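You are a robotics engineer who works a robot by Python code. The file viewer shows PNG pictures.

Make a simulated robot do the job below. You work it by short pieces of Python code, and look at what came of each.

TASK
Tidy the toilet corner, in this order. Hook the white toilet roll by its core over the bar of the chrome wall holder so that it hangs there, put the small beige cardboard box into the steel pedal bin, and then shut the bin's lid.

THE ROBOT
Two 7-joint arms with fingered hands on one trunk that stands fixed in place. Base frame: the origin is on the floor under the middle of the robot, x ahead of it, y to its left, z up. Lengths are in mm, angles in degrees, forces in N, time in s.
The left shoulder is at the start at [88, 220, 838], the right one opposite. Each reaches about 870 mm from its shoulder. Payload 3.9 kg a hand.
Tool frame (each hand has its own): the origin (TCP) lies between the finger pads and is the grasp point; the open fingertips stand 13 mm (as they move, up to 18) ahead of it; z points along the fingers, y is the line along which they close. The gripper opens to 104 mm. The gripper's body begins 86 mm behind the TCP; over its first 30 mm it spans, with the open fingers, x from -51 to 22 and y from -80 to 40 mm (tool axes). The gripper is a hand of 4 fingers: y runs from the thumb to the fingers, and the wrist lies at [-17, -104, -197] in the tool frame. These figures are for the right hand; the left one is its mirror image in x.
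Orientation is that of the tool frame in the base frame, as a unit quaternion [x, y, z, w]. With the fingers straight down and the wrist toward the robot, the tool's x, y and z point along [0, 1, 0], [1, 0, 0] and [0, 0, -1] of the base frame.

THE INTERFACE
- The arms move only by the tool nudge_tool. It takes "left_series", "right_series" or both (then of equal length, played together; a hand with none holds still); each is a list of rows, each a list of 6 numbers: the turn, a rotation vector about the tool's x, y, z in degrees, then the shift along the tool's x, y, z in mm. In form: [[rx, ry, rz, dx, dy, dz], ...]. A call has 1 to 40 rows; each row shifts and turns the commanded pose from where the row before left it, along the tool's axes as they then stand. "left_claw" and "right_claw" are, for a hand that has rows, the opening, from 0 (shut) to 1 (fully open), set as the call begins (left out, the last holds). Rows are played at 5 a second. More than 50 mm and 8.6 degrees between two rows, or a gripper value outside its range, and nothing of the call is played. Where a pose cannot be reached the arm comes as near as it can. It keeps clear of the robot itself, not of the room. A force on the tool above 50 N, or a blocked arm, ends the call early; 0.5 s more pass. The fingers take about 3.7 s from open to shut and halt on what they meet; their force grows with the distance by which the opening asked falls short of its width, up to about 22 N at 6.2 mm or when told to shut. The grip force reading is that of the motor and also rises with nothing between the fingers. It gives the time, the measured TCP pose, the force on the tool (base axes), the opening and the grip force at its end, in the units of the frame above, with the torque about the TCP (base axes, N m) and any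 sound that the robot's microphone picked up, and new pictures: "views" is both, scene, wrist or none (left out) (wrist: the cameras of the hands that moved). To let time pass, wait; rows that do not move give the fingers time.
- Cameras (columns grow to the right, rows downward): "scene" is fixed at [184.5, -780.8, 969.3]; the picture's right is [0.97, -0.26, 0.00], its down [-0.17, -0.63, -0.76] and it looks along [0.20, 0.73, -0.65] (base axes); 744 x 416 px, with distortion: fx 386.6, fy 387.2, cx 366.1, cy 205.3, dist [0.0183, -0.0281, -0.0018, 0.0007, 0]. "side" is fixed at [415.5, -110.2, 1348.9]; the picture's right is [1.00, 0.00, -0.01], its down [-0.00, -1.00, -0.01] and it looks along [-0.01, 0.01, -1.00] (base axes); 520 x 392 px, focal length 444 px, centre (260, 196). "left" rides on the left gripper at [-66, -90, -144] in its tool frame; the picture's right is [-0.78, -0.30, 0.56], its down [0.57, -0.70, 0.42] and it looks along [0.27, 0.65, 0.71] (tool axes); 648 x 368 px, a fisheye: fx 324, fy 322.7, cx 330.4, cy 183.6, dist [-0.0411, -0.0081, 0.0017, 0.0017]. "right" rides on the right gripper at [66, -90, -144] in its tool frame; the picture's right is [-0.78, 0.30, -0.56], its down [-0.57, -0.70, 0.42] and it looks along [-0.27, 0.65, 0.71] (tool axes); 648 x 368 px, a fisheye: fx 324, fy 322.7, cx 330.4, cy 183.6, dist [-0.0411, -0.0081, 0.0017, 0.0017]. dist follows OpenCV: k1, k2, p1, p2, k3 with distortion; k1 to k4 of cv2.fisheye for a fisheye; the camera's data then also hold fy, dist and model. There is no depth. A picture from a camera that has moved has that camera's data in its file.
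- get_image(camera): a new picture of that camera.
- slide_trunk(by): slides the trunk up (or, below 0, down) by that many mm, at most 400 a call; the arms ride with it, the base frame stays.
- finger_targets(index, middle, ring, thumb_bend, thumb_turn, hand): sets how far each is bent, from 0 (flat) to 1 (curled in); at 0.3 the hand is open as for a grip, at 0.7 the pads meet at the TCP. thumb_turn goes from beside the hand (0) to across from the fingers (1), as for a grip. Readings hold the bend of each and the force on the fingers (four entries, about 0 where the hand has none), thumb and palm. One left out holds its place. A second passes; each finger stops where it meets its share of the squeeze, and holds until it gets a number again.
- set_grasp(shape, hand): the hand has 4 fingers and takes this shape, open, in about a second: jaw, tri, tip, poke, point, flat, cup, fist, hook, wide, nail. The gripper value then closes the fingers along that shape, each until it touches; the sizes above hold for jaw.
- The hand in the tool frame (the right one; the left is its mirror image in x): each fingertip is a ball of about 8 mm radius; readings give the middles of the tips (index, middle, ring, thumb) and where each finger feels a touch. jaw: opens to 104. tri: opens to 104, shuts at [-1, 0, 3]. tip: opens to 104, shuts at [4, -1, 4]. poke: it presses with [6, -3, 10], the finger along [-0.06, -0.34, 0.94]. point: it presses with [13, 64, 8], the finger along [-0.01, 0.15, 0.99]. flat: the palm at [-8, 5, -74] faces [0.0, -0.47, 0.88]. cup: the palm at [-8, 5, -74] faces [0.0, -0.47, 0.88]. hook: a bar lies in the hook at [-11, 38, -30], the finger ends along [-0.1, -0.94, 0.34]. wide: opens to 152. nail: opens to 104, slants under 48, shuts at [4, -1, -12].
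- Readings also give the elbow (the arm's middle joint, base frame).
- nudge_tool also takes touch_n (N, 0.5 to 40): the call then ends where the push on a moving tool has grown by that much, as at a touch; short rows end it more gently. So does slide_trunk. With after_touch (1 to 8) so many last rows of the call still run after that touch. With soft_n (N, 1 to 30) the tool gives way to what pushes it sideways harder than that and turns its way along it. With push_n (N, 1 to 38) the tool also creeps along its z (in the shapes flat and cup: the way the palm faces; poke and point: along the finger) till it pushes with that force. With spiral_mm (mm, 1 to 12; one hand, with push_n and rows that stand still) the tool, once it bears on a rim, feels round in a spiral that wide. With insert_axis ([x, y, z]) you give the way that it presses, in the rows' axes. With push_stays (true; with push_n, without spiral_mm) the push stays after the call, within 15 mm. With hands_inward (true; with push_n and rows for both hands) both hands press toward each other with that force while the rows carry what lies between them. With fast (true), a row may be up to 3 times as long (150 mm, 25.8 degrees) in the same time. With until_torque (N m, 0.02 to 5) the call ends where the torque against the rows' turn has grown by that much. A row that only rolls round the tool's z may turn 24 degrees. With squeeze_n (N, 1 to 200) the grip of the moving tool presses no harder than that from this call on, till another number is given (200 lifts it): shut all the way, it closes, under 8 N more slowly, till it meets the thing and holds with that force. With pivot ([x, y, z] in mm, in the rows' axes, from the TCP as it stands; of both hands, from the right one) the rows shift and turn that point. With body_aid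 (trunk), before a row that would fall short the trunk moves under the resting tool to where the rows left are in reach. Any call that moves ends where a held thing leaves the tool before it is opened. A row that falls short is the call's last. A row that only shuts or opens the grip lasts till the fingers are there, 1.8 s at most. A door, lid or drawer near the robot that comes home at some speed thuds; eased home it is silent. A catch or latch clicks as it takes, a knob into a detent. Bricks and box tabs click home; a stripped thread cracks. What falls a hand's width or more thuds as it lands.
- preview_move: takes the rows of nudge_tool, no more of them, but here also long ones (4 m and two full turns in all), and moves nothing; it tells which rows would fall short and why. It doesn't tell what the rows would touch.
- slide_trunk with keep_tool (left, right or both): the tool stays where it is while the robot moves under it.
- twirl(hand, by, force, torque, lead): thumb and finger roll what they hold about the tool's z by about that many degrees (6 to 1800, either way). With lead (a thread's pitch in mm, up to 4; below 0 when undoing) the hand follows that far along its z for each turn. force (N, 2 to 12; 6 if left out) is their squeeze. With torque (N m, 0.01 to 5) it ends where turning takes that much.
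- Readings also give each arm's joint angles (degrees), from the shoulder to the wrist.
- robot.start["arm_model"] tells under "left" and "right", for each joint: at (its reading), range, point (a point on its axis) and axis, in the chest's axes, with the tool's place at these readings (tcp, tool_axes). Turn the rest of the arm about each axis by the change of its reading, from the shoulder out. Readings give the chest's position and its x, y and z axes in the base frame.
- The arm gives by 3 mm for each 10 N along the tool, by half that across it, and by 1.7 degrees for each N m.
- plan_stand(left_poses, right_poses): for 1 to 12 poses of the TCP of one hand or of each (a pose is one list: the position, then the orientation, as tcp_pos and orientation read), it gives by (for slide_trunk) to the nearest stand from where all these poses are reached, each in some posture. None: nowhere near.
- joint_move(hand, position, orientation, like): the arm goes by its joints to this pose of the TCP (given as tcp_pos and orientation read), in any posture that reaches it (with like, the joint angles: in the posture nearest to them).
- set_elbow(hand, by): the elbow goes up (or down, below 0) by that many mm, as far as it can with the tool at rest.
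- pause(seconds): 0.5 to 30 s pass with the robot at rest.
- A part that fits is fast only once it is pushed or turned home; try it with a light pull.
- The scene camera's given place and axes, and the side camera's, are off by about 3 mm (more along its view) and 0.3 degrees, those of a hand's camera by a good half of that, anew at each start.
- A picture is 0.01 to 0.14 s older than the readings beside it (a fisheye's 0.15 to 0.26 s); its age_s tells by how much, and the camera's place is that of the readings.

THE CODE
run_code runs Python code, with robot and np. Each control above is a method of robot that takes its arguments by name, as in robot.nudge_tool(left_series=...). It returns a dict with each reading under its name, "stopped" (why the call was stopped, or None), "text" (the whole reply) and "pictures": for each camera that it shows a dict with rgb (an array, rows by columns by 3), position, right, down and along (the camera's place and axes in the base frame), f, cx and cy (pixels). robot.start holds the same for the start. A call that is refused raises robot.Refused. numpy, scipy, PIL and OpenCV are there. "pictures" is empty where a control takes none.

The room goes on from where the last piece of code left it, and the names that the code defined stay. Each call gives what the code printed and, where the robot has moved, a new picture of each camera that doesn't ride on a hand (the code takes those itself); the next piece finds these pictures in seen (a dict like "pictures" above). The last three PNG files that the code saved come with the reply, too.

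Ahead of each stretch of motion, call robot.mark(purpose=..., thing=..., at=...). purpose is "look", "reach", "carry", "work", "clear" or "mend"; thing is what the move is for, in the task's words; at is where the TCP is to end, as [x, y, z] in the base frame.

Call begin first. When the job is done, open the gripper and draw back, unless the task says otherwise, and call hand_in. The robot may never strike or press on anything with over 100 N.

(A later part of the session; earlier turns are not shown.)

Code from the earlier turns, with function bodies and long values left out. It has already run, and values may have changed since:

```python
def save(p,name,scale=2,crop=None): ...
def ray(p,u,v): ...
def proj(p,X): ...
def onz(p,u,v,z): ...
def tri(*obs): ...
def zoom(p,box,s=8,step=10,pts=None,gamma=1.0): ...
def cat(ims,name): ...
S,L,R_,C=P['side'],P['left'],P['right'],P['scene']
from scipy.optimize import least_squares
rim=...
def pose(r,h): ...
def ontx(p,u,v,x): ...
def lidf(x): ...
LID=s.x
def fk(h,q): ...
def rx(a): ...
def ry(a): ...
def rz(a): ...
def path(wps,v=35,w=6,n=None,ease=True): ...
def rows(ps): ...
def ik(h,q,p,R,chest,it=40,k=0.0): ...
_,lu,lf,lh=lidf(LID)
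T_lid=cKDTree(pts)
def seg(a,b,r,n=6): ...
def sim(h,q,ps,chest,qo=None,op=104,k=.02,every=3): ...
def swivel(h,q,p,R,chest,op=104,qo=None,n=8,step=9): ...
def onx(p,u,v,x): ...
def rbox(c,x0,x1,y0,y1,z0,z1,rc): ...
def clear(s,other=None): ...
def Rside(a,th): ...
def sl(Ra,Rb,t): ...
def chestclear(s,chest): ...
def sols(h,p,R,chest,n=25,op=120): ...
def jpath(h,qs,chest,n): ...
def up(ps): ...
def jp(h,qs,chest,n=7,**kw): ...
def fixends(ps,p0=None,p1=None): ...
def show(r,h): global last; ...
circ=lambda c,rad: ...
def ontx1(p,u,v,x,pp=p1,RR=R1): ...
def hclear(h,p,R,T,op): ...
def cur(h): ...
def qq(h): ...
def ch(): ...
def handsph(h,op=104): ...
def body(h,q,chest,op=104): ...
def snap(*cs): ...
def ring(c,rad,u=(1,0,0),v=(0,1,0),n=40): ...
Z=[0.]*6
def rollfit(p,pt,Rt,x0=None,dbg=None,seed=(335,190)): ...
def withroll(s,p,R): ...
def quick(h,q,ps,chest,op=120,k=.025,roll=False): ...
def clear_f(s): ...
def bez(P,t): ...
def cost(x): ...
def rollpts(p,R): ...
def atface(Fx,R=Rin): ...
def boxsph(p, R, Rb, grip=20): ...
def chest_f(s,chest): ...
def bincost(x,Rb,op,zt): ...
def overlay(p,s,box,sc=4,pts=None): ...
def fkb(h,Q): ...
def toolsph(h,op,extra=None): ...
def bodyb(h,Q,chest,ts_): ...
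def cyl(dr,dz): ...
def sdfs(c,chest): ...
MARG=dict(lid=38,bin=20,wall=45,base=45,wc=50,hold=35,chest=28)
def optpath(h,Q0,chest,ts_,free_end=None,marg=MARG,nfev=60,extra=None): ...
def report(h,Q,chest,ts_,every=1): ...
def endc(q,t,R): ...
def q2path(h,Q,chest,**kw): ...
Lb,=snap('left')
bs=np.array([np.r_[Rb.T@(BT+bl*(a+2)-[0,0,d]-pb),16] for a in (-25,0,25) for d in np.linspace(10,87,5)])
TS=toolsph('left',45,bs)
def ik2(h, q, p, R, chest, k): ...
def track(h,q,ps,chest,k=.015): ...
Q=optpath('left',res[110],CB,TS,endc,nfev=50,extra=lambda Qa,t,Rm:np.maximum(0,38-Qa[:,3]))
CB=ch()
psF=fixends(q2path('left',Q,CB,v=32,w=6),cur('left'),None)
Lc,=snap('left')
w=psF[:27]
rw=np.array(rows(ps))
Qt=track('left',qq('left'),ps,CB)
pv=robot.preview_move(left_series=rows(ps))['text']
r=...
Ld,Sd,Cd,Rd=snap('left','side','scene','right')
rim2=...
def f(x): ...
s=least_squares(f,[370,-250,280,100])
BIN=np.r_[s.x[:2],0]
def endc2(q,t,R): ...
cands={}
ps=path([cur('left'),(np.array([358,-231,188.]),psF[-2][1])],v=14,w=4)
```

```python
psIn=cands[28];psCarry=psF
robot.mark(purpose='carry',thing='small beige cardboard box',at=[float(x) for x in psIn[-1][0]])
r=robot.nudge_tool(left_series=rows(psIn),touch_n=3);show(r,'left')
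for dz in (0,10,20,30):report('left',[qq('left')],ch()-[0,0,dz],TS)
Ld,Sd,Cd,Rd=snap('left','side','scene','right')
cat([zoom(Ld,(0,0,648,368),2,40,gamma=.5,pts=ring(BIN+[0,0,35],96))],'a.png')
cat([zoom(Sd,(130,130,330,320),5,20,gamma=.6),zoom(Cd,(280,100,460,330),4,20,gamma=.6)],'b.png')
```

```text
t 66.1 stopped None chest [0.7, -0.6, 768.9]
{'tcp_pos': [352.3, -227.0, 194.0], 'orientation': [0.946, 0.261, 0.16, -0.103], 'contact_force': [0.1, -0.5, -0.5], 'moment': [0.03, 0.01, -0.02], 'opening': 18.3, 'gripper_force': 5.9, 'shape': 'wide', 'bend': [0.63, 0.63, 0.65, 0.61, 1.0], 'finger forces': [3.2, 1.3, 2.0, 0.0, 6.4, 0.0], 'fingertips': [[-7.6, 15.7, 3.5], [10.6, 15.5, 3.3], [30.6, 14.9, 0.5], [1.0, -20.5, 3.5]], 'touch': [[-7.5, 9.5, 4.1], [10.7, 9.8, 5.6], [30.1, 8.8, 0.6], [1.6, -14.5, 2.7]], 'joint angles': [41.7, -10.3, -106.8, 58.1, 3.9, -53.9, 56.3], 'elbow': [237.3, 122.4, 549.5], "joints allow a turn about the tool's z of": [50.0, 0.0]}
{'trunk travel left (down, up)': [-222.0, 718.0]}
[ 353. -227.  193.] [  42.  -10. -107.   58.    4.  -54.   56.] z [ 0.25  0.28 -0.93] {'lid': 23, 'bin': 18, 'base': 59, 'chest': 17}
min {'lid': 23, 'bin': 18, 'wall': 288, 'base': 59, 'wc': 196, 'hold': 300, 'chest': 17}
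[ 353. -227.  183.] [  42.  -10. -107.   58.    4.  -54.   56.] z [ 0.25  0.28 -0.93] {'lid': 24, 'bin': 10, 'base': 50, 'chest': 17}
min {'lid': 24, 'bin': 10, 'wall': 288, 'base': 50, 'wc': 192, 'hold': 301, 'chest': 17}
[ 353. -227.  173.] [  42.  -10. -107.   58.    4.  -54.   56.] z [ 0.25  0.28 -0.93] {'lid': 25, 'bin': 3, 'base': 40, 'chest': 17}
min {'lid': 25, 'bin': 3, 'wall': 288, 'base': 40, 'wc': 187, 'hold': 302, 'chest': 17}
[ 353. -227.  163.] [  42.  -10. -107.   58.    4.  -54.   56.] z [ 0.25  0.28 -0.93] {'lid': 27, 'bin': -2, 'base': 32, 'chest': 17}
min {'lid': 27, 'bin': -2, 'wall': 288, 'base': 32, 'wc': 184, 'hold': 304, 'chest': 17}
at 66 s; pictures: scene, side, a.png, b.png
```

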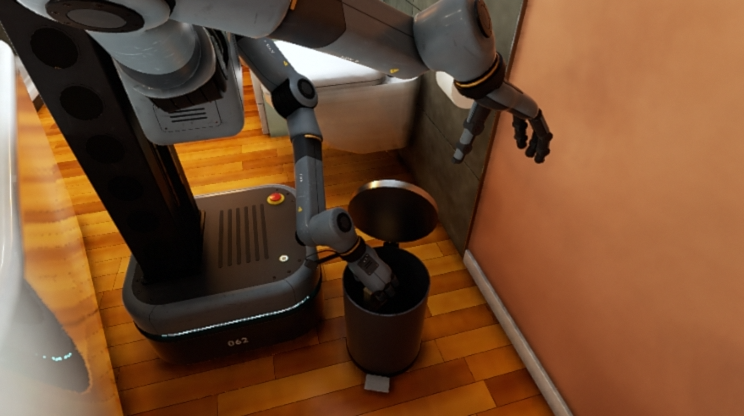

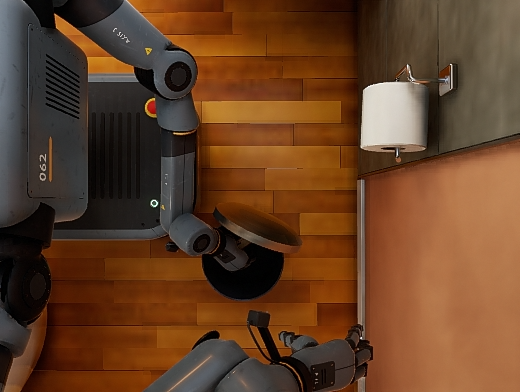

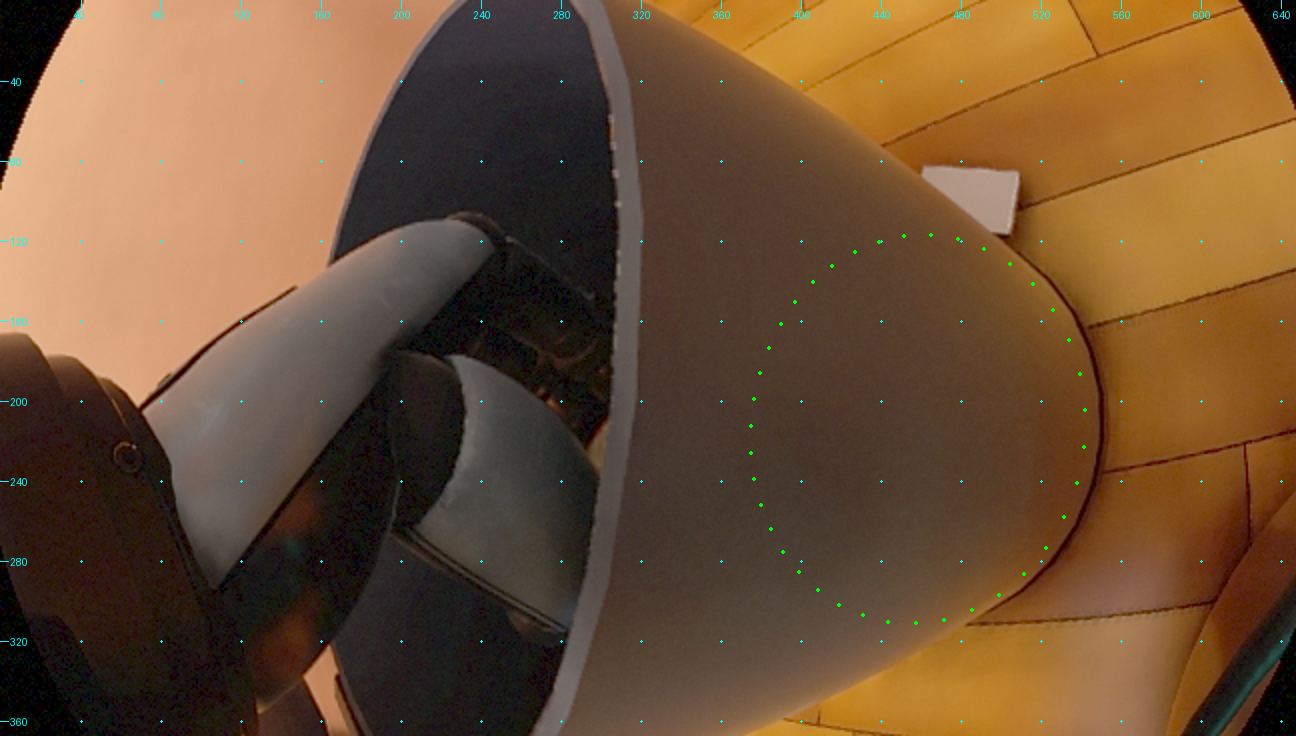

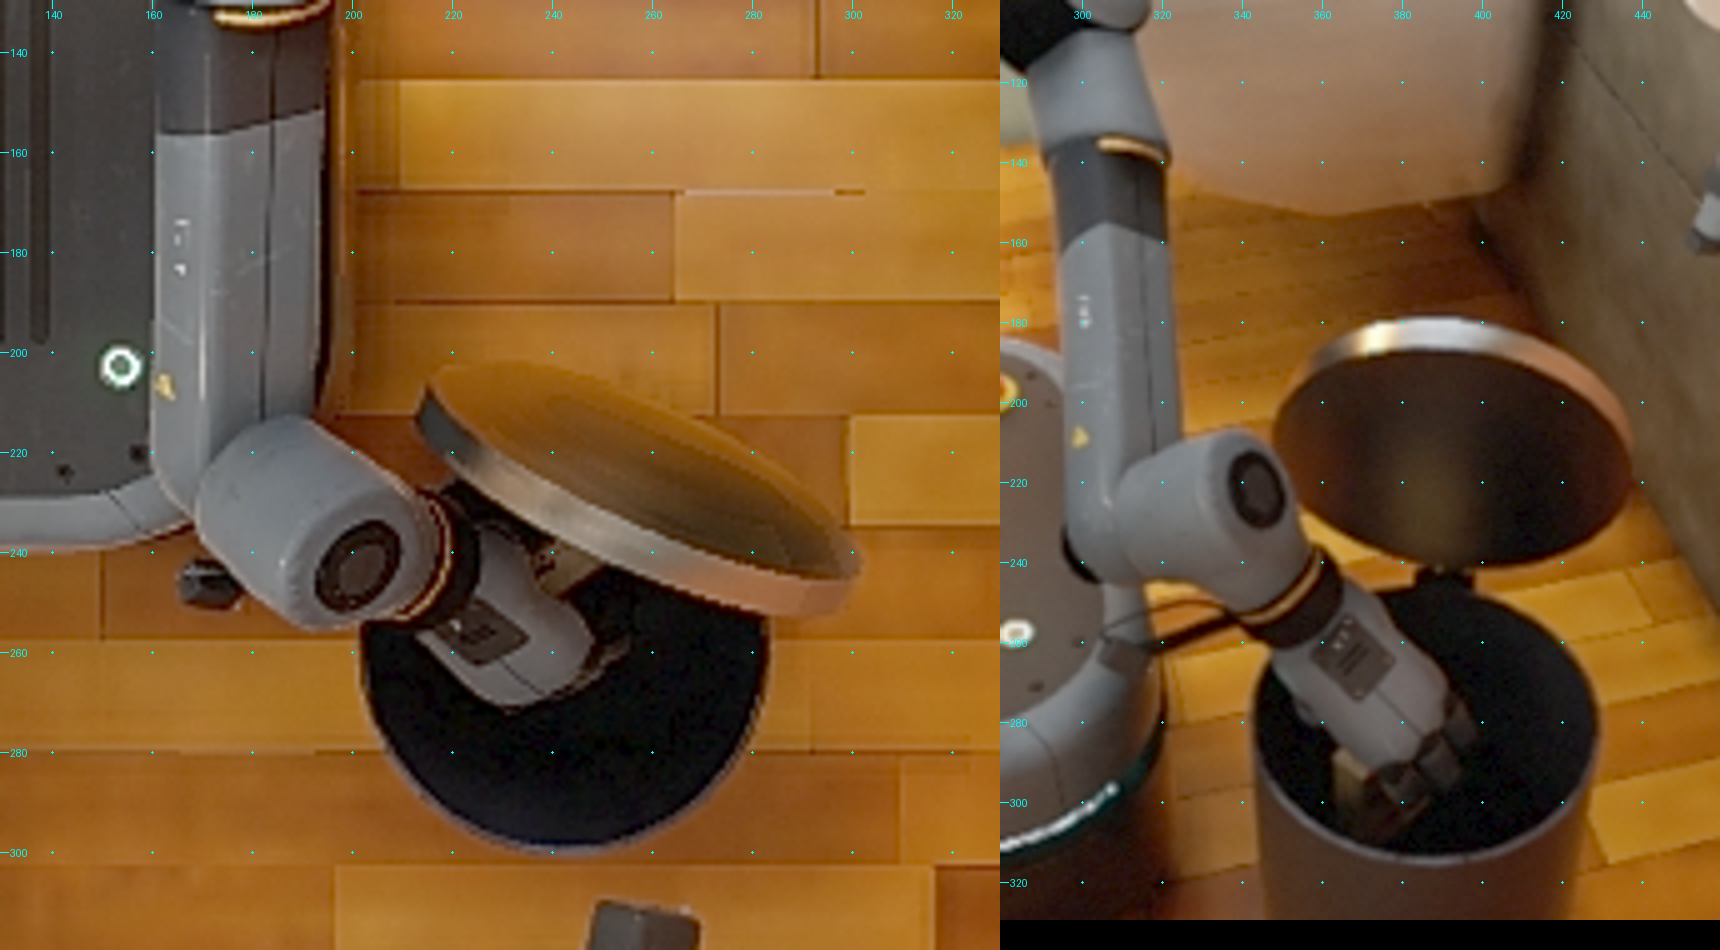

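```python
robot.mark(purpose='clear',thing='small beige cardboard box',at=[300.,-20.,340.])
r=robot.nudge_tool(left_series=[Z,Z,Z,Z],left_claw=.3);show(r,'left')
TSL=toolsph('left',48)
w=[cur('left'),psIn[5],psIn[0],(np.array([312,-238,338.]),psCarry[22][1]),(np.array([245,-165,340.]),psCarry[18][1]),(np.array([250,-75,340.]),psCarry[15][1]),(np.array([290,-15,340.]),psCarry[12][1])]
psL=path(w,v=28,w=6)
QL=track('left',qq('left'),psL,ch());report('left',QL,ch(),TSL,3)
# lid frame
fdir=lf/np.linalg.norm(lf);H=np.array([366,-254.5,0])-108.5*fdir+[0,0,283]+np.cross([0,0,1],fdir)*2
UP=np.array([0,0,1.])
def lu_(a):a=np.radians(a);return fdir*np.cos(a)+UP*np.sin(a)
def ln_(a):a=np.radians(a);return -fdir*np.sin(a)+UP*np.cos(a)
def lidpose(al,ga,op,u=185,n=25):
    y=ln_(ga);z=-lu_(ga);R=np.array([np.cross(y,z),y,z]).T
    return H+lu_(al)*u+ln_(al)*n-R@[-6,op/2+8,4],R
print(H,H+lu_(81)*208-ln_(81)*8,LID[:3]+lu*LID[5])
pl,Rl=lidpose(81,85,60,n=42)
psR=path([cur('right'),(pl+[8,-10,75],sl(cur('right')[1],Rl,.93)),(pl+lu_(81)*45,Rl)],n=len(psL)-1)
QR=np.array([qq('right')])
for p,R in psR:QR=np.vstack([QR,ik('right',QR[-1],p,R,ch(),20,.015)[0]])
QR=QR[1:];TSR=toolsph('right',62);report('right',QR,ch(),TSR,3)
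c,r_,_,_=bodyb('left',QL,ch(),TSL);c2,r2,_,_=bodyb('right',QR,ch(),TSR)
print([int((np.linalg.norm(a[:,None]-b,axis=2)-r_[:,None]-r2).min()) for a,b in zip(c,c2)])
print(robot.preview_move(left_series=rows(psL),right_series=rows(psR))['text'])
arc=[(pl,Rl)]+[lidpose(a,np.interp(a,[0,81],[55,85]),60) for a in np.linspace(81,0,7)]
q=QR[-1];Qa=[]
for p,R in arc:q,e=ik('right',q,p,R,ch(),30,.015);Qa.append(q)
report('right',Qa,ch(),TSR)
print(robot.preview_move(right_series=rows(psR+arc))['text'])
```

```text
t 68.2 stopped None chest [0.7, -0.6, 768.9]
{'tcp_pos': [352.2, -226.9, 194.2], 'orientation': [0.946, 0.261, 0.159, -0.104], 'contact_force': [-0.5, 0.5, 0.6], 'mean force': [0.04, 0.19, -0.21], 'moment': [-0.01, -0.03, 0.02], 'opening': 41.9, 'gripper_force': 0.0, 'shape': 'wide', 'bend': [0.52, 0.52, 0.52, 0.54, 1.0], 'finger forces': [0.0, 0.0, 0.0, 0.0, 0.1, 0.0], 'fingertips': [[-10.1, 31.0, 4.2], [10.6, 30.7, 3.5], [31.8, 31.5, 0.6], [-0.7, -31.8, 3.3]], 'joint angles': [41.7, -10.3, -106.7, 58.2, 3.9, -53.9, 56.2], 'elbow': [237.3, 122.4, 549.5], "joints allow a turn about the tool's z of": [50.0, 0.0]}
{'trunk travel left (down, up)': [-222.0, 718.0]}
[ 352. -227.  194.] [  41.  -10. -106.   58.    3.  -54.   55.] z [ 0.25  0.28 -0.93] {'lid': 23, 'bin': 18, 'base': 60, 'chest': 17}
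[ 347. -235.  230.] [  43.   -8. -103.   67.    4.  -58.   45.] z [ 0.3   0.28 -0.91] {'lid': 28, 'bin': 23, 'chest': 24}
[ 339. -251.  303.] [ 50.  -5. -99.  82.  12. -64.  29.] z [ 0.41  0.25 -0.88] {'lid': 39, 'bin': 42, 'chest': 35}
[ 324. -247.  335.] [ 55.   1. -97.  93.  21. -61.  14.] z [ 0.44  0.16 -0.88] {'lid': 35, 'bin': 47, 'chest': 49}
[ 277. -209.  340.] [ 57.  10. -97. 106.  35. -56.  -0.] z [ 0.34  0.07 -0.94] {'lid': 35, 'bin': 43, 'chest': 62}
[ 239. -141.  340.] [  59.   20. -100.  119.   46.  -54.  -13.] z [ 0.27  0.06 -0.96] {'lid': 51, 'bin': 60, 'chest': 48}
[255. -65. 340.] [  62.   32. -103.  128.   47.  -55.  -24.] z [ 0.34  0.08 -0.94] {'lid': 58, 'chest': 52}
[286. -20. 340.] [  63.   40. -104.  130.   48.  -54.  -31.] z [ 0.38  0.1  -0.92] {'lid': 57, 'chest': 69}
[290. -15. 340.] [  63.   41. -103.  131.   49.  -54.  -32.] z [ 0.39  0.1  -0.92] {'lid': 58}
min {'lid': 23, 'bin': 18, 'wall': 289, 'base': 60, 'wc': 125, 'hold': 235, 'chest': 17}
[ 411.03544474 -155.76774227  283.        ] [ 394.93373381 -192.86381257  487.18769912] [ 396.28392149 -193.32187618  485.79655096]
[ 508. -329.  628.] [  9. 125. -15. 134.  80. -37.  57.] z [ 0.  0. -1.] {}
[ 500. -313.  632.] [ 15. 124. -19. 137.  83. -36.  51.] z [ 0.01  0.   -1.  ] {}
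[ 483. -282.  636.] [ 22. 125. -23. 140.  91. -33.  38.] z [ 0.02  0.01 -1.  ] {}
[ 466. -252.  635.] [ 26. 125. -24. 143. 100. -30.  24.] z [ 0.03  0.03 -1.  ] {}
[ 451. -228.  628.] [ 19. 127. -16. 143. 114. -26.   6.] z [ 0.04  0.04 -1.  ] {}
[ 431. -205.  604.] [  8. 128.  -7. 143. 128. -22. -14.] z [ 0.04  0.06 -1.  ] {}
[ 410. -190.  563.] [ -6. 124.   2. 143. 130. -21. -27.] z [ 0.04  0.07 -1.  ] {'lid': 68}
[ 394. -184.  523.] [-31. 120.  19. 141. 123. -20. -34.] z [ 0.03  0.08 -1.  ] {'lid': 34}
[ 393. -183.  517.] [-34. 120.  22. 141. 124. -20. -35.] z [ 0.03  0.08 -1.  ] {'lid': 30}
min {'lid': 30, 'bin': 232, 'wall': 132, 'base': 305, 'wc': 505, 'hold': 178, 'chest': 132}
[292, 286, 276, 261, 240, 219, 199, 183, 171, 161, 156, 156, 156, 158, 160, 159, 153, 148, 143, 139, 134, 131, 130]
every row is in reach
left fingertips at the last pose, as now bent (base frame): [[263.0, -26.0, 323.0], [276.0, -42.0, 327.0], [288.0, -59.0, 333.0], [312.0, 6.0, 349.0]]
right fingertips at the last pose, as now bent (base frame): [[405.0, -125.0, 520.0], [427.0, -133.0, 519.0], [449.0, -143.0, 523.0], [369.0, -239.0, 512.0]]
[ 395. -177.  473.] [-53. 130.  32. 136. 128. -10. -41.] z [ 0.03  0.08 -1.  ] {'lid': 9}
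[ 389. -192.  470.] [-53. 125.  31. 137. 127. -12. -44.] z [ 0.03  0.08 -1.  ] {'lid': 4}
[ 371. -232.  461.] [-54. 111.  28. 134. 139. -21. -67.] z [ 0.07  0.16 -0.98] {'lid': -7}
[ 355. -269.  441.] [-49. 100.  19. 129. 146. -30. -84.] z [ 0.1   0.24 -0.97] {'lid': 37}
[ 341. -302.  413.] [-43.  86.  12. 122. 143. -41. -92.] z [ 0.14  0.31 -0.94] {}
[ 330. -327.  377.] [-38.  73.   7. 112. 139. -52. -98.] z [ 0.17  0.39 -0.91] {}
[ 322. -345.  335.] [ -32.   62.    3.  100.  136.  -62. -104.] z [ 0.2   0.46 -0.87] {'bin': 42}
[ 319. -354.  289.] [ -25.   52.    1.   86.  133.  -72. -111.] z [ 0.23  0.53 -0.82] {'bin': 25}
min {'lid': -7, 'bin': 25, 'wall': 241, 'base': 177, 'wc': 498, 'hold': 188, 'chest': 130}
every row is in reach
right fingertips at the last pose, as now bent (base frame): [[328.0, -304.0, 321.0], [349.0, -312.0, 321.0], [370.0, -323.0, 325.0], [299.0, -399.0, 255.0]]
at 68 s; pictures: scene, side
```

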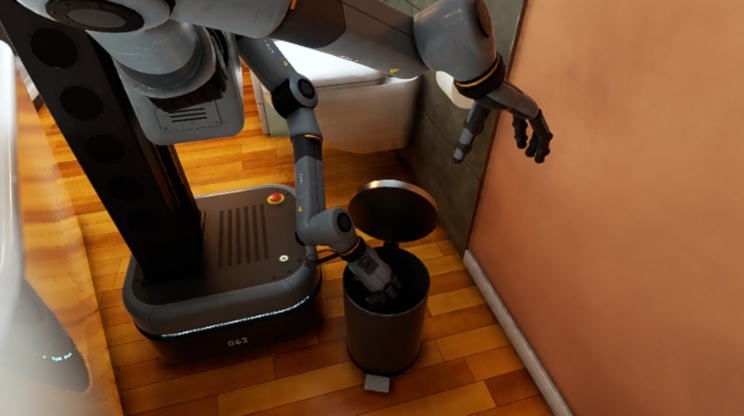

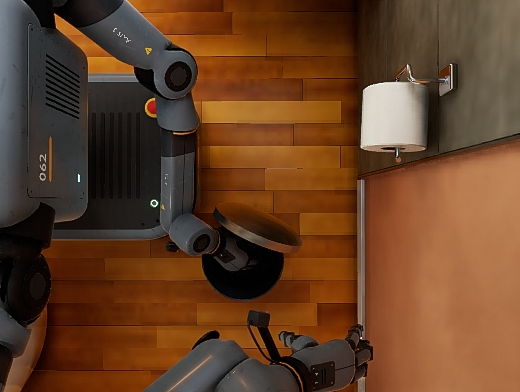

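```python
def trk(h,q,ps,chest,k=.015):
    out=[]
    for p,R in ps:q,e=ik(h,q,p,R,chest,20,k);out.append(q)
    return np.array(out)
print('tub',[onz(C,u,v,0).round() for u,v in [(120,410),(85,260),(45,120)]],[onz(C,u,v,580).round() for u,v in [(20,280),(15,150),(12,50)]], onz(S,45,320,500).round())
for dz in (20,40,60,80,100):report('left',[qq('left')],ch()+[0,0,dz],TSL)
arc=[(pl,Rl)]+[lidpose(a,np.interp(a,[0,81],[60,85]),60) for a in np.linspace(81,0,13)]
for dz in (0,80):
    cc=ch()+[0,0,dz];p,Rm=cur('right')
    ps=path([(p+[0,0,dz],Rm),(pl+[12,-15,85],sl(Rm,Rl,.88)),(pl+lu_(81)*45,Rl)],n=20)
    Qx=trk('right',qq('right'),ps+arc,cc)
    for q in Qx[::4]:print(dz,q.round(),(fk('right',q)[2][3]+cc).round())
    print(Qx[-1].round())
```

```text
tub [array([-286., -266.,   -0.]), array([-493.,  276.,    0.]), array([-957., 1380.,    0.])] [array([-160., -372.,  580.]), array([-290.,  -26.,  580.]), array([-524.,  592.,  580.])] [  -3. -340.  500.]
[ 353. -227.  214.] [  42.  -10. -107.   58.    4.  -54.   56.] z [ 0.25  0.28 -0.93] {'lid': 22, 'bin': 21, 'chest': 17}
min {'lid': 22, 'bin': 21, 'wall': 288, 'base': 79, 'wc': 204, 'hold': 298, 'chest': 17}
[ 353. -227.  234.] [  42.  -10. -107.   58.    4.  -54.   56.] z [ 0.25  0.28 -0.93] {'lid': 22, 'bin': 21, 'chest': 17}
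min {'lid': 22, 'bin': 21, 'wall': 288, 'base': 98, 'wc': 212, 'hold': 296, 'chest': 17}
[ 353. -227.  254.] [  42.  -10. -107.   58.    4.  -54.   56.] z [ 0.25  0.28 -0.93] {'lid': 20, 'bin': 21, 'chest': 17}
min {'lid': 20, 'bin': 21, 'wall': 288, 'base': 108, 'wc': 221, 'hold': 292, 'chest': 17}
[ 353. -227.  274.] [  42.  -10. -107.   58.    4.  -54.   56.] z [ 0.25  0.28 -0.93] {'lid': 19, 'bin': 23, 'chest': 17}
min {'lid': 19, 'bin': 23, 'wall': 288, 'base': 114, 'wc': 230, 'hold': 290, 'chest': 17}
[ 353. -227.  294.] [  42.  -10. -107.   58.    4.  -54.   56.] z [ 0.25  0.28 -0.93] {'lid': 17, 'bin': 29, 'chest': 17}
min {'lid': 17, 'bin': 29, 'wall': 288, 'base': 121, 'wc': 239, 'hold': 289, 'chest': 17}
0 [  9. 125. -15. 134.  80. -37.  57.] [  89. -464.  932.]
0 [ 19. 125. -22. 138.  86. -34.  46.] [  78. -464.  933.]
0 [ 25. 126. -24. 143.  99. -29.  26.] [  69. -463.  935.]
0 [ 12. 133. -10. 143. 126. -20.  -4.] [  78. -437.  967.]
0 [ -4. 129.   0. 143. 135. -18. -29.] [ 106. -450.  948.]
0 [-33. 121.  21. 141. 126. -19. -36.] [ 126. -473.  904.]
0 [-53. 111.  27. 135. 136. -21. -63.] [  96. -496.  861.]
0 [-43.  82.  14. 125. 132. -42. -82.] [  -4. -505.  751.]
0 [-34.  59.   7. 105. 128. -61. -97.] [ -34. -468.  647.]
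[ -27.   51.    5.   93.  125.  -70. -105.]
80 [  9. 125. -15. 134.  80. -37.  57.] [  89. -464. 1012.]
80 [ 15. 124. -22. 139.  79. -32.  50.] [  84. -469. 1006.]
80 [ 13. 123. -23. 143.  79. -24.  37.] [  87. -472. 1001.]
80 [ -9. 124.  -8. 143.  81. -14.  24.] [ 109. -466. 1003.]
80 [-39. 131.  12. 140.  84.  -1.   6.] [ 157. -451. 1003.]
80 [-57. 139.  19. 135.  78.   9.   2.] [ 202. -433.  991.]
80 [-65. 146.  10. 128.  80.  29.  -7.] [ 232. -417.  976.]
80 [-65. 146.   2. 116.  72.  54.  -9.] [ 230. -420.  975.]
80 [-65. 146.   2. 107.  70.  77. -17.] [ 229. -420.  975.]
[-65. 146.   2. 104.  70.  87. -23.]
at 68 s; pictures: none, as the robot has not moved
```

```python
for ga,lat in ((85,0),(75,0),(80,15)):
    def lidpose(al,ga,op,u=185,n=25,lat=lat):
        y=ln_(ga);z=-lu_(ga);R=np.array([np.cross(y,z),y,z]).T@ry(lat)
        return H+lu_(al)*u+ln_(al)*n-R@[-6,op/2+8,4],R
    pl,Rl=lidpose(81,ga,60,n=42)
    arc=[(pl,Rl)]+[lidpose(a,np.interp(a,[0,81],[60,ga]),60) for a in np.linspace(81,0,13)]
    p,Rm=cur('right')
    ps=path([(p,Rm),(pl+[25,-15,90],sl(Rm,Rl,.88)),(pl+lu_(81)*45,Rl)],n=22)
    for k in (0,.015,.04):
        Qx=trk('right',qq('right'),ps+arc,ch(),k)
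        print(ga,lat,k,Qx[23].round(),Qx[-1].round(),'max q6',Qx[:,5].max().round(),'max q4',Qx[:,3].max().round(),'elb x',min(fk('right',q)[2][3][0] for q in Qx).round())
    print(robot.preview_move(right_series=rows(ps+arc))['text'][:150])
```

```text
85 0 0 [  1.  88. -22. 142.  85. -38. -19.] [ -27.   56.   -0.   92.  132.  -66. -108.] max q6 -25.0 max q4 143.0 elb x -28.0
85 0 0.015 [ -1.  87. -20. 142.  84. -39. -19.] [ -27.   45.    9.   93.  119.  -74. -102.] max q6 -31.0 max q4 143.0 elb x -49.0
85 0 0.04 [ -3.  84. -18. 142.  83. -42. -20.] [-26.  37.  15.  94. 111. -80. -99.] max q6 -31.0 max q4 143.0 elb x -58.0
every row is in reach
right fingertips at the last pose, as now bent (base frame): [[328.0, -303.0, 320.0], [350.0, -311.0, 320.0], [371.0, -322.0, 32
75 0 0 [ 16. 100. -41. 141. 113. -18. -44.] [ -18.   74.  -22.   88.  158.  -58. -123.] max q6 -18.0 max q4 143.0 elb x 31.0
75 0 0.015 [  9.  99. -35. 140. 111. -19. -42.] [ -27.   53.    3.   92.  128.  -68. -106.] max q6 -19.0 max q4 143.0 elb x -28.0
75 0 0.04 [  1.  96. -26. 140. 107. -21. -40.] [-26.  38.  14.  94. 112. -79. -99.] max q6 -19.0 max q4 143.0 elb x -56.0
every row is in reach
right fingertips at the last pose, as now bent (base frame): [[328.0, -303.0, 320.0], [350.0, -311.0, 319.0], [371.0, -322.0, 32
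80 15 0 [ 14.  88. -31. 130. 119. -43. -39.] [  -9.   68.  -23.   79.  146.  -73. -106.] max q6 -33.0 max q4 135.0 elb x 54.0
80 15 0.015 [ 12.  87. -28. 130. 118. -44. -38.] [-15.  54.  -3.  82. 127. -81. -97.] max q6 -35.0 max q4 135.0 elb x 15.0
80 15 0.04 [  6.  83. -22. 130. 113. -47. -36.] [-16.  45.   6.  83. 116. -88. -92.] max q6 -37.0 max q4 136.0 elb x -6.0
every row is in reach
right fingertips at the last pose, as now bent (base frame): [[329.0, -305.0, 324.0], [350.0, -310.0, 318.0], [373.0, -318.0, 31
at 68 s; pictures: scene, side
```

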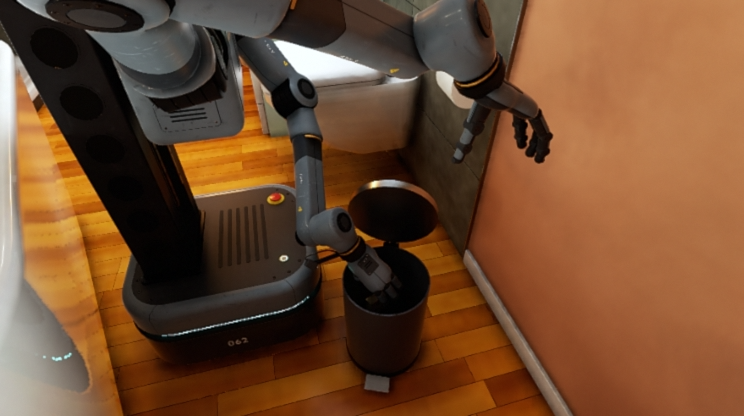

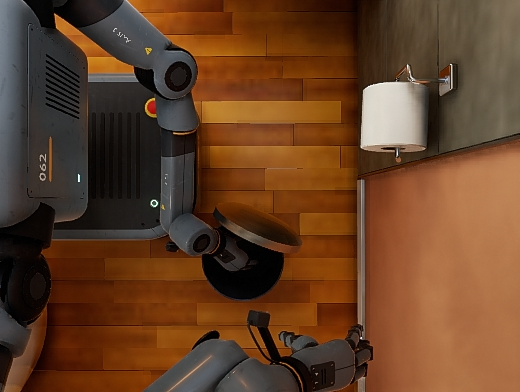

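```python
def lidpose(al,ga,op,u=182,n=25,lat=13):
    y=ln_(ga);z=-lu_(ga);R=np.array([np.cross(y,z),y,z]).T@ry(lat)
    return H+lu_(al)*u+ln_(al)*n-R@[-6,op/2+8,4],R
pl,Rl=lidpose(81,80,62,n=44)
p,Rm=cur('right')
psR=path([(p,Rm),(pl+[25,-15,90],sl(Rm,Rl,.88)),(pl+lu_(81)*50,Rl)],n=len(psL)-1)
QR=trk('right',qq('right'),psR,ch());report('right',QR,ch(),TSR,30)
c,r_,_,_=bodyb('left',QL,ch(),TSL);c2,r2,_,_=bodyb('right',QR,ch(),TSR)
d=[int((np.linalg.norm(a[:,None]-b,axis=2)-r_[:,None]-r2).min()) for a,b in zip(c,c2)];print(d)
for ps in (psL,psR):rw=np.array(rows(ps));print(np.linalg.norm(rw[:,:3],axis=1).max(),np.linalg.norm(rw[:,3:],axis=1).max())
pv=robot.preview_move(left_series=rows(psL),right_series=rows(psR))['text'];print(pv)
if pv.startswith('every') and min(d)>50:
    robot.mark(purpose='reach',thing="bin's lid",at=[float(x) for x in pl])
    r=robot.nudge_tool(left_series=rows(psL),right_series=rows(psR),right_claw=.6);show(r,'left');show(r,'right')
Le,Se,Ce,Re_=snap('left','side','scene','right')
cat([zoom(Re_,(0,0,648,368),2,40,gamma=.5,pts=list(T_lid.data[-120:]))],'a.png')
cat([zoom(Se,(130,130,330,320),5,20,gamma=.6),zoom(Ce,(280,100,460,330),4,20,gamma=.6)],'b.png')
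cat([zoom(Le,(0,0,648,368),2,40,gamma=.5)],'c.png')
```

```text
[ 508. -329.  628.] [  9. 125. -15. 134.  80. -37.  57.] z [ 0.  0. -1.] {}
[ 394. -183.  517.] [  7.  95. -18. 134. 125. -43. -38.] z [-0.14  0.24 -0.96] {'lid': 28}
min {'lid': 28, 'bin': 227, 'wall': 132, 'base': 302, 'wc': 506, 'hold': 172, 'chest': 137}
[292, 287, 277, 264, 246, 226, 209, 196, 186, 178, 172, 170, 170, 172, 175, 177, 171, 163, 154, 147, 139, 134, 132]
5.860688443246046 27.058671340729653
3.727979533718551 19.467898005461453
every row is in reach
left fingertips at the last pose, as now bent (base frame): [[263.0, -26.0, 323.0], [276.0, -42.0, 327.0], [288.0, -59.0, 333.0], [312.0, 6.0, 349.0]]
right fingertips at the last pose, as now bent (base frame): [[406.0, -126.0, 528.0], [427.0, -133.0, 522.0], [449.0, -142.0, 521.0], [370.0, -238.0, 507.0]]
t 73.0 stopped None chest [0.7, -0.5, 769.1]
{'tcp_pos': [289.0, -15.8, 339.8], 'orientation': [0.89, -0.408, 0.159, -0.129], 'contact_force': [-0.2, 0.4, 0.1], 'moment': [-0.01, -0.03, -0.04], 'opening': 41.9, 'gripper_force': 0.1, 'shape': 'wide', 'bend': [0.52, 0.52, 0.52, 0.54, 1.0], 'finger forces': [0.1, 0.0, 0.0, 0.0, 0.0, 0.1], 'fingertips': [[-10.1, 31.0, 4.2], [10.6, 30.7, 3.5], [31.8, 31.5, 0.6], [-0.7, -31.8, 3.3]], 'joint angles': [72.9, 39.5, -111.5, 130.5, 48.6, -46.3, -24.6], 'elbow': [352.3, 323.7, 719.7], "joints allow a turn about the tool's z of": [120.0, -200.0]}
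{'trunk travel left (down, up)': [-222.0, 718.0]}
t 73.0 stopped None chest [0.7, -0.5, 769.1]
{'tcp_pos': [394.3, -182.3, 518.5], 'orientation': [0.194, 0.971, 0.107, -0.092], 'contact_force': [-0.5, -0.3, 0.3], 'moment': [0.0, 0.01, 0.01], 'opening': 62.9, 'gripper_force': 0.1, 'shape': 'jaw', 'bend': [0.46, 0.46, 0.46, 0.46, 1.0], 'finger forces': [0.0, 0.0, 0.0, 0.0, 0.1, 0.0], 'fingertips': [[10.3, 39.4, 4.2], [-10.7, 38.7, 4.1], [-32.6, 39.4, -0.1], [0.3, -40.2, 2.4]], 'joint angles': [9.0, 95.5, -19.2, 134.1, 125.4, -42.5, -37.9], 'elbow': [108.0, -513.5, 792.9], "joints allow a turn about the tool's z of": [20.0, -180.0]}
{'trunk travel left (down, up)': [-222.0, 718.0]}
at 73 s; pictures: scene, side, a.png, b.png, c.png
```

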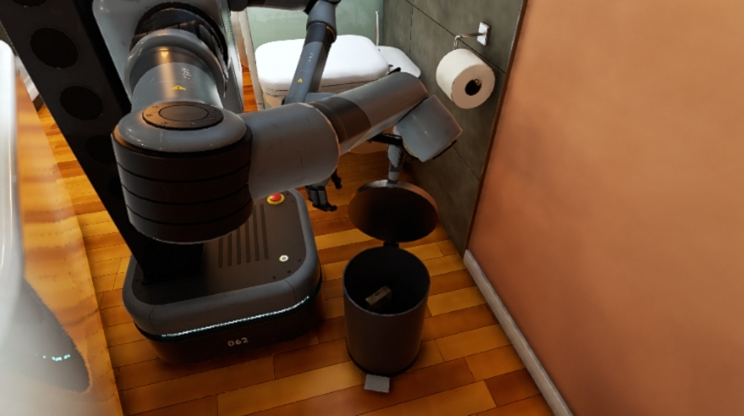

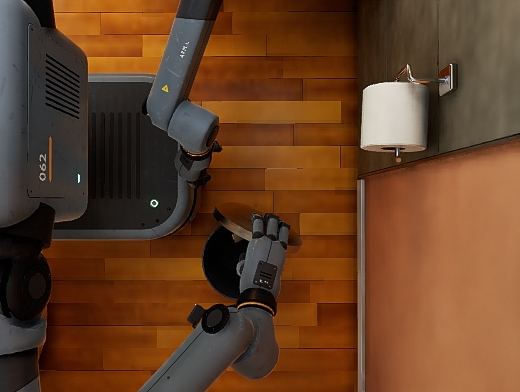

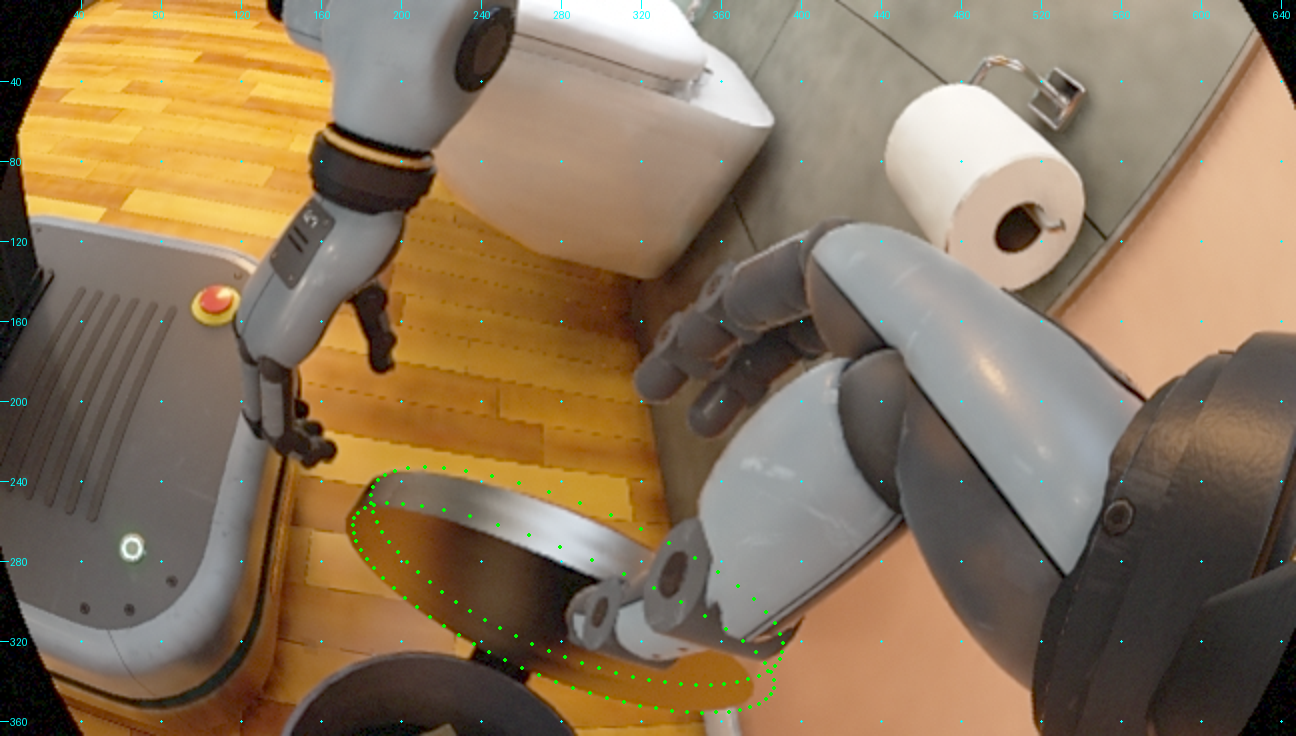

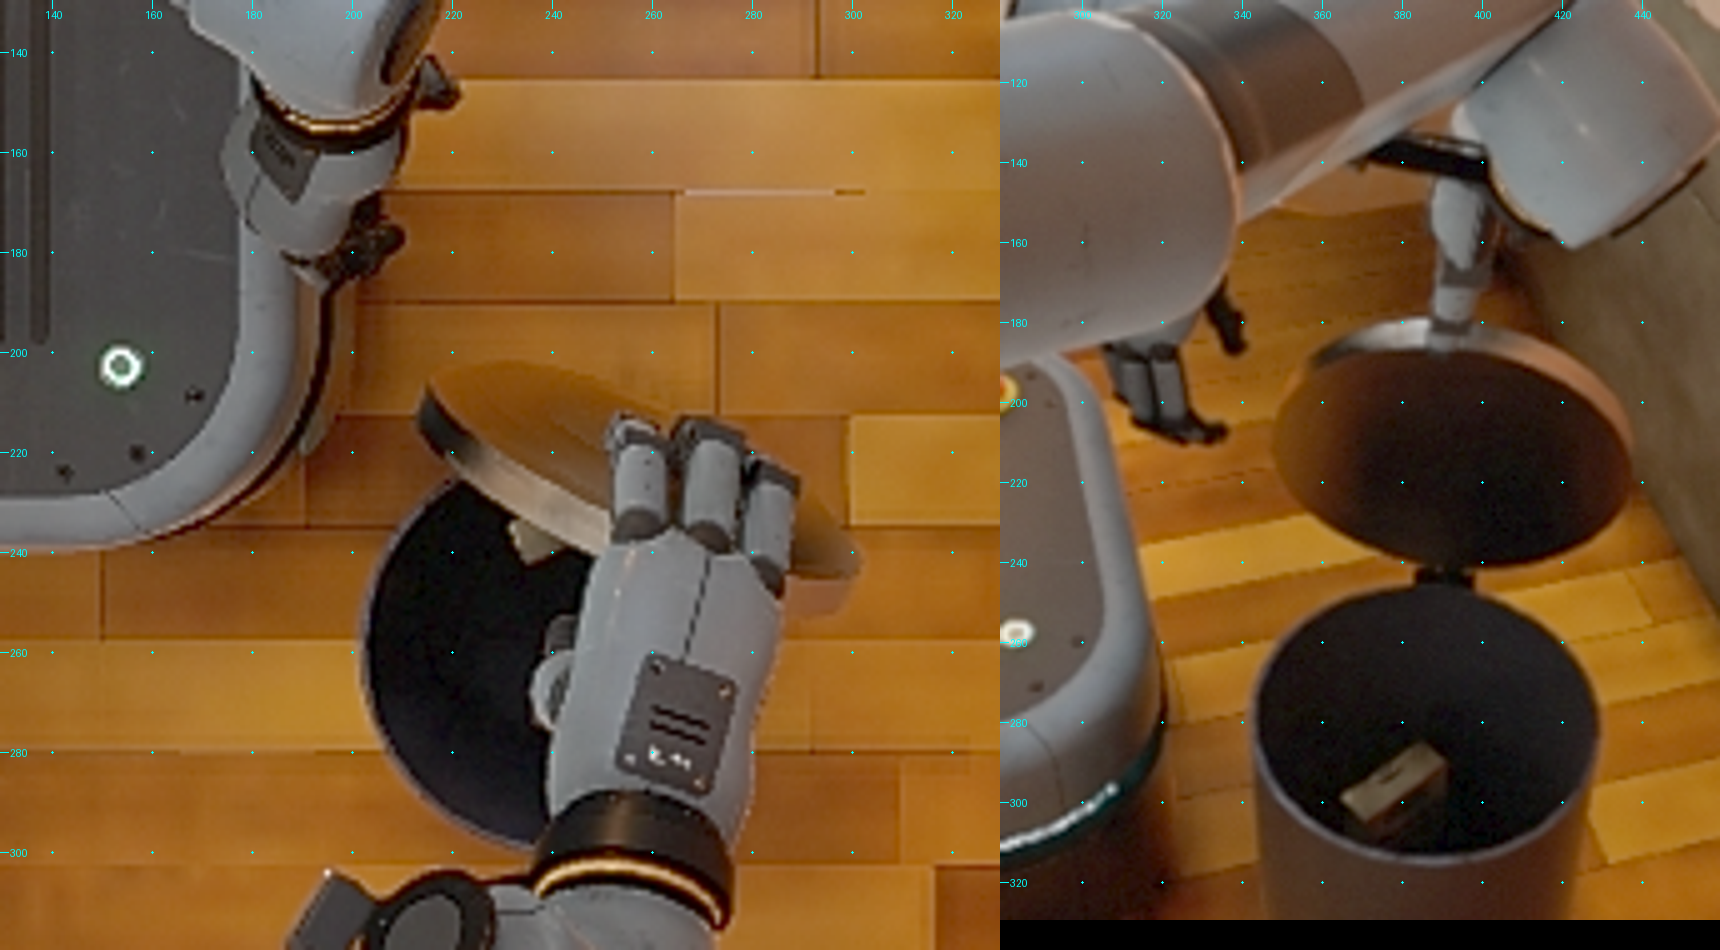

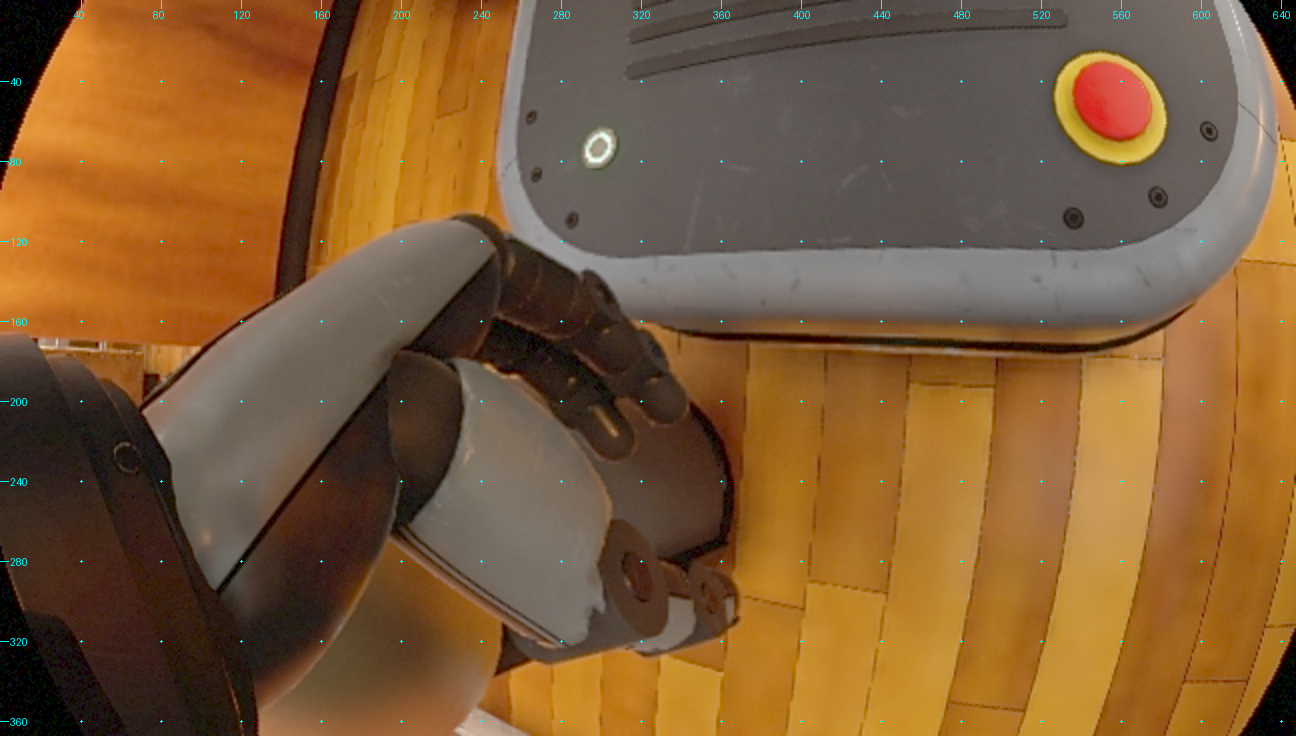

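```python
w=[cur('right'),lidpose(81,80,62,u=190,n=43),lidpose(79,78,62,u=176,n=35)]+[lidpose(a,np.interp(a,[55,79],[62,78]),62,u=175,n=29) for a in (73,67,61,55)]
ps=path(w,v=10,w=3,ease=False)
QR=trk('right',qq('right'),ps,ch());report('right',QR,ch(),TSR,2)
pv=robot.preview_move(right_series=rows(ps))['text'];print(pv)
if pv.startswith('every'):
    robot.mark(purpose='work',thing="bin's lid",at=[float(x) for x in ps[-1][0]])
    r=robot.nudge_tool(right_series=rows(ps),touch_n=4);show(r,'right')
def lidpts(a):
    hv=np.cross(UP,fdir)
    return ring(H+lu_(a)*107-ln_(a)*8,99.5,lu_(a),hv)+ring(H+lu_(a)*107+ln_(a)*9,99.5,lu_(a),hv)
def looklid(a):
    Le,Se,Ce,Re_=snap('left','side','scene','right')
    cat([zoom(Re_,(0,0,648,368),2,40,gamma=.6,pts=lidpts(a))],'a.png')
    cat([zoom(Se,(160,170,330,340),5,20,gamma=.6,pts=lidpts(a)),zoom(Ce,(300,160,480,400),4,20,gamma=.6,pts=lidpts(a))],'b.png')
looklid(55)
```

```text
[ 394. -182.  518.] [  8.  95. -18. 134. 125. -43. -37.] z [-0.14  0.24 -0.96] {'lid': 27}
[ 396. -177.  499.] [  9.  91. -22. 134. 118. -43. -35.] z [-0.14  0.24 -0.96] {'lid': 14}
[ 396. -177.  480.] [  8.  87. -24. 132. 114. -43. -35.] z [-0.14  0.24 -0.96] {'lid': 16}
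[ 393. -185.  463.] [  4.  86. -22. 131. 116. -43. -41.] z [-0.13  0.27 -0.96] {'lid': -1}
[ 386. -201.  455.] [ -4.  85. -16. 129. 121. -44. -49.] z [-0.11  0.31 -0.95] {'lid': -6}
[ 378. -219.  451.] [-13.  82.  -8. 126. 126. -47. -58.] z [-0.09  0.36 -0.93] {'lid': -17}
[ 371. -235.  443.] [-19.  76.  -1. 122. 129. -52. -65.] z [-0.06  0.42 -0.9 ] {'lid': 0}
[ 365. -250.  434.] [-23.  69.   3. 119. 129. -59. -70.] z [-0.04  0.48 -0.88] {'lid': 20}
[ 361. -258.  429.] [-24.  66.   4. 116. 129. -62. -73.] z [-0.02  0.51 -0.86] {'lid': 30}
min {'lid': -17, 'bin': 135, 'wall': 233, 'base': 231, 'wc': 498, 'hold': 182, 'chest': 147}
every row is in reach
right fingertips at the last pose, as now bent (base frame): [[365.0, -223.0, 445.0], [385.0, -229.0, 441.0], [406.0, -237.0, 441.0], [347.0, -290.0, 407.0]]
t 79.3 stopped None chest [0.4, -0.2, 770.1]
{'tcp_pos': [360.5, -260.5, 428.5], 'orientation': [0.166, 0.95, 0.257, -0.061], 'contact_force': [0.4, 0.8, 0.1], 'moment': [-0.01, 0.02, 0.01], 'opening': 63.4, 'gripper_force': 0.0, 'shape': 'jaw', 'bend': [0.46, 0.46, 0.46, 0.46, 1.0], 'finger forces': [0.0, 0.0, 0.1, 0.1, 0.1, 0.0], 'fingertips': [[10.3, 39.4, 4.2], [-10.7, 38.7, 4.1], [-32.6, 39.4, -0.1], [-1.1, -40.3, 3.2]], 'joint angles': [-20.5, 77.9, -3.5, 114.1, 142.2, -55.8, -81.4], 'elbow': [42.8, -504.7, 708.4], "joints allow a turn about the tool's z of": [50.0, -140.0]}
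{'trunk travel left (down, up)': [-222.0, 718.0]}
at 79 s; pictures: scene, side, a.png, b.png
```

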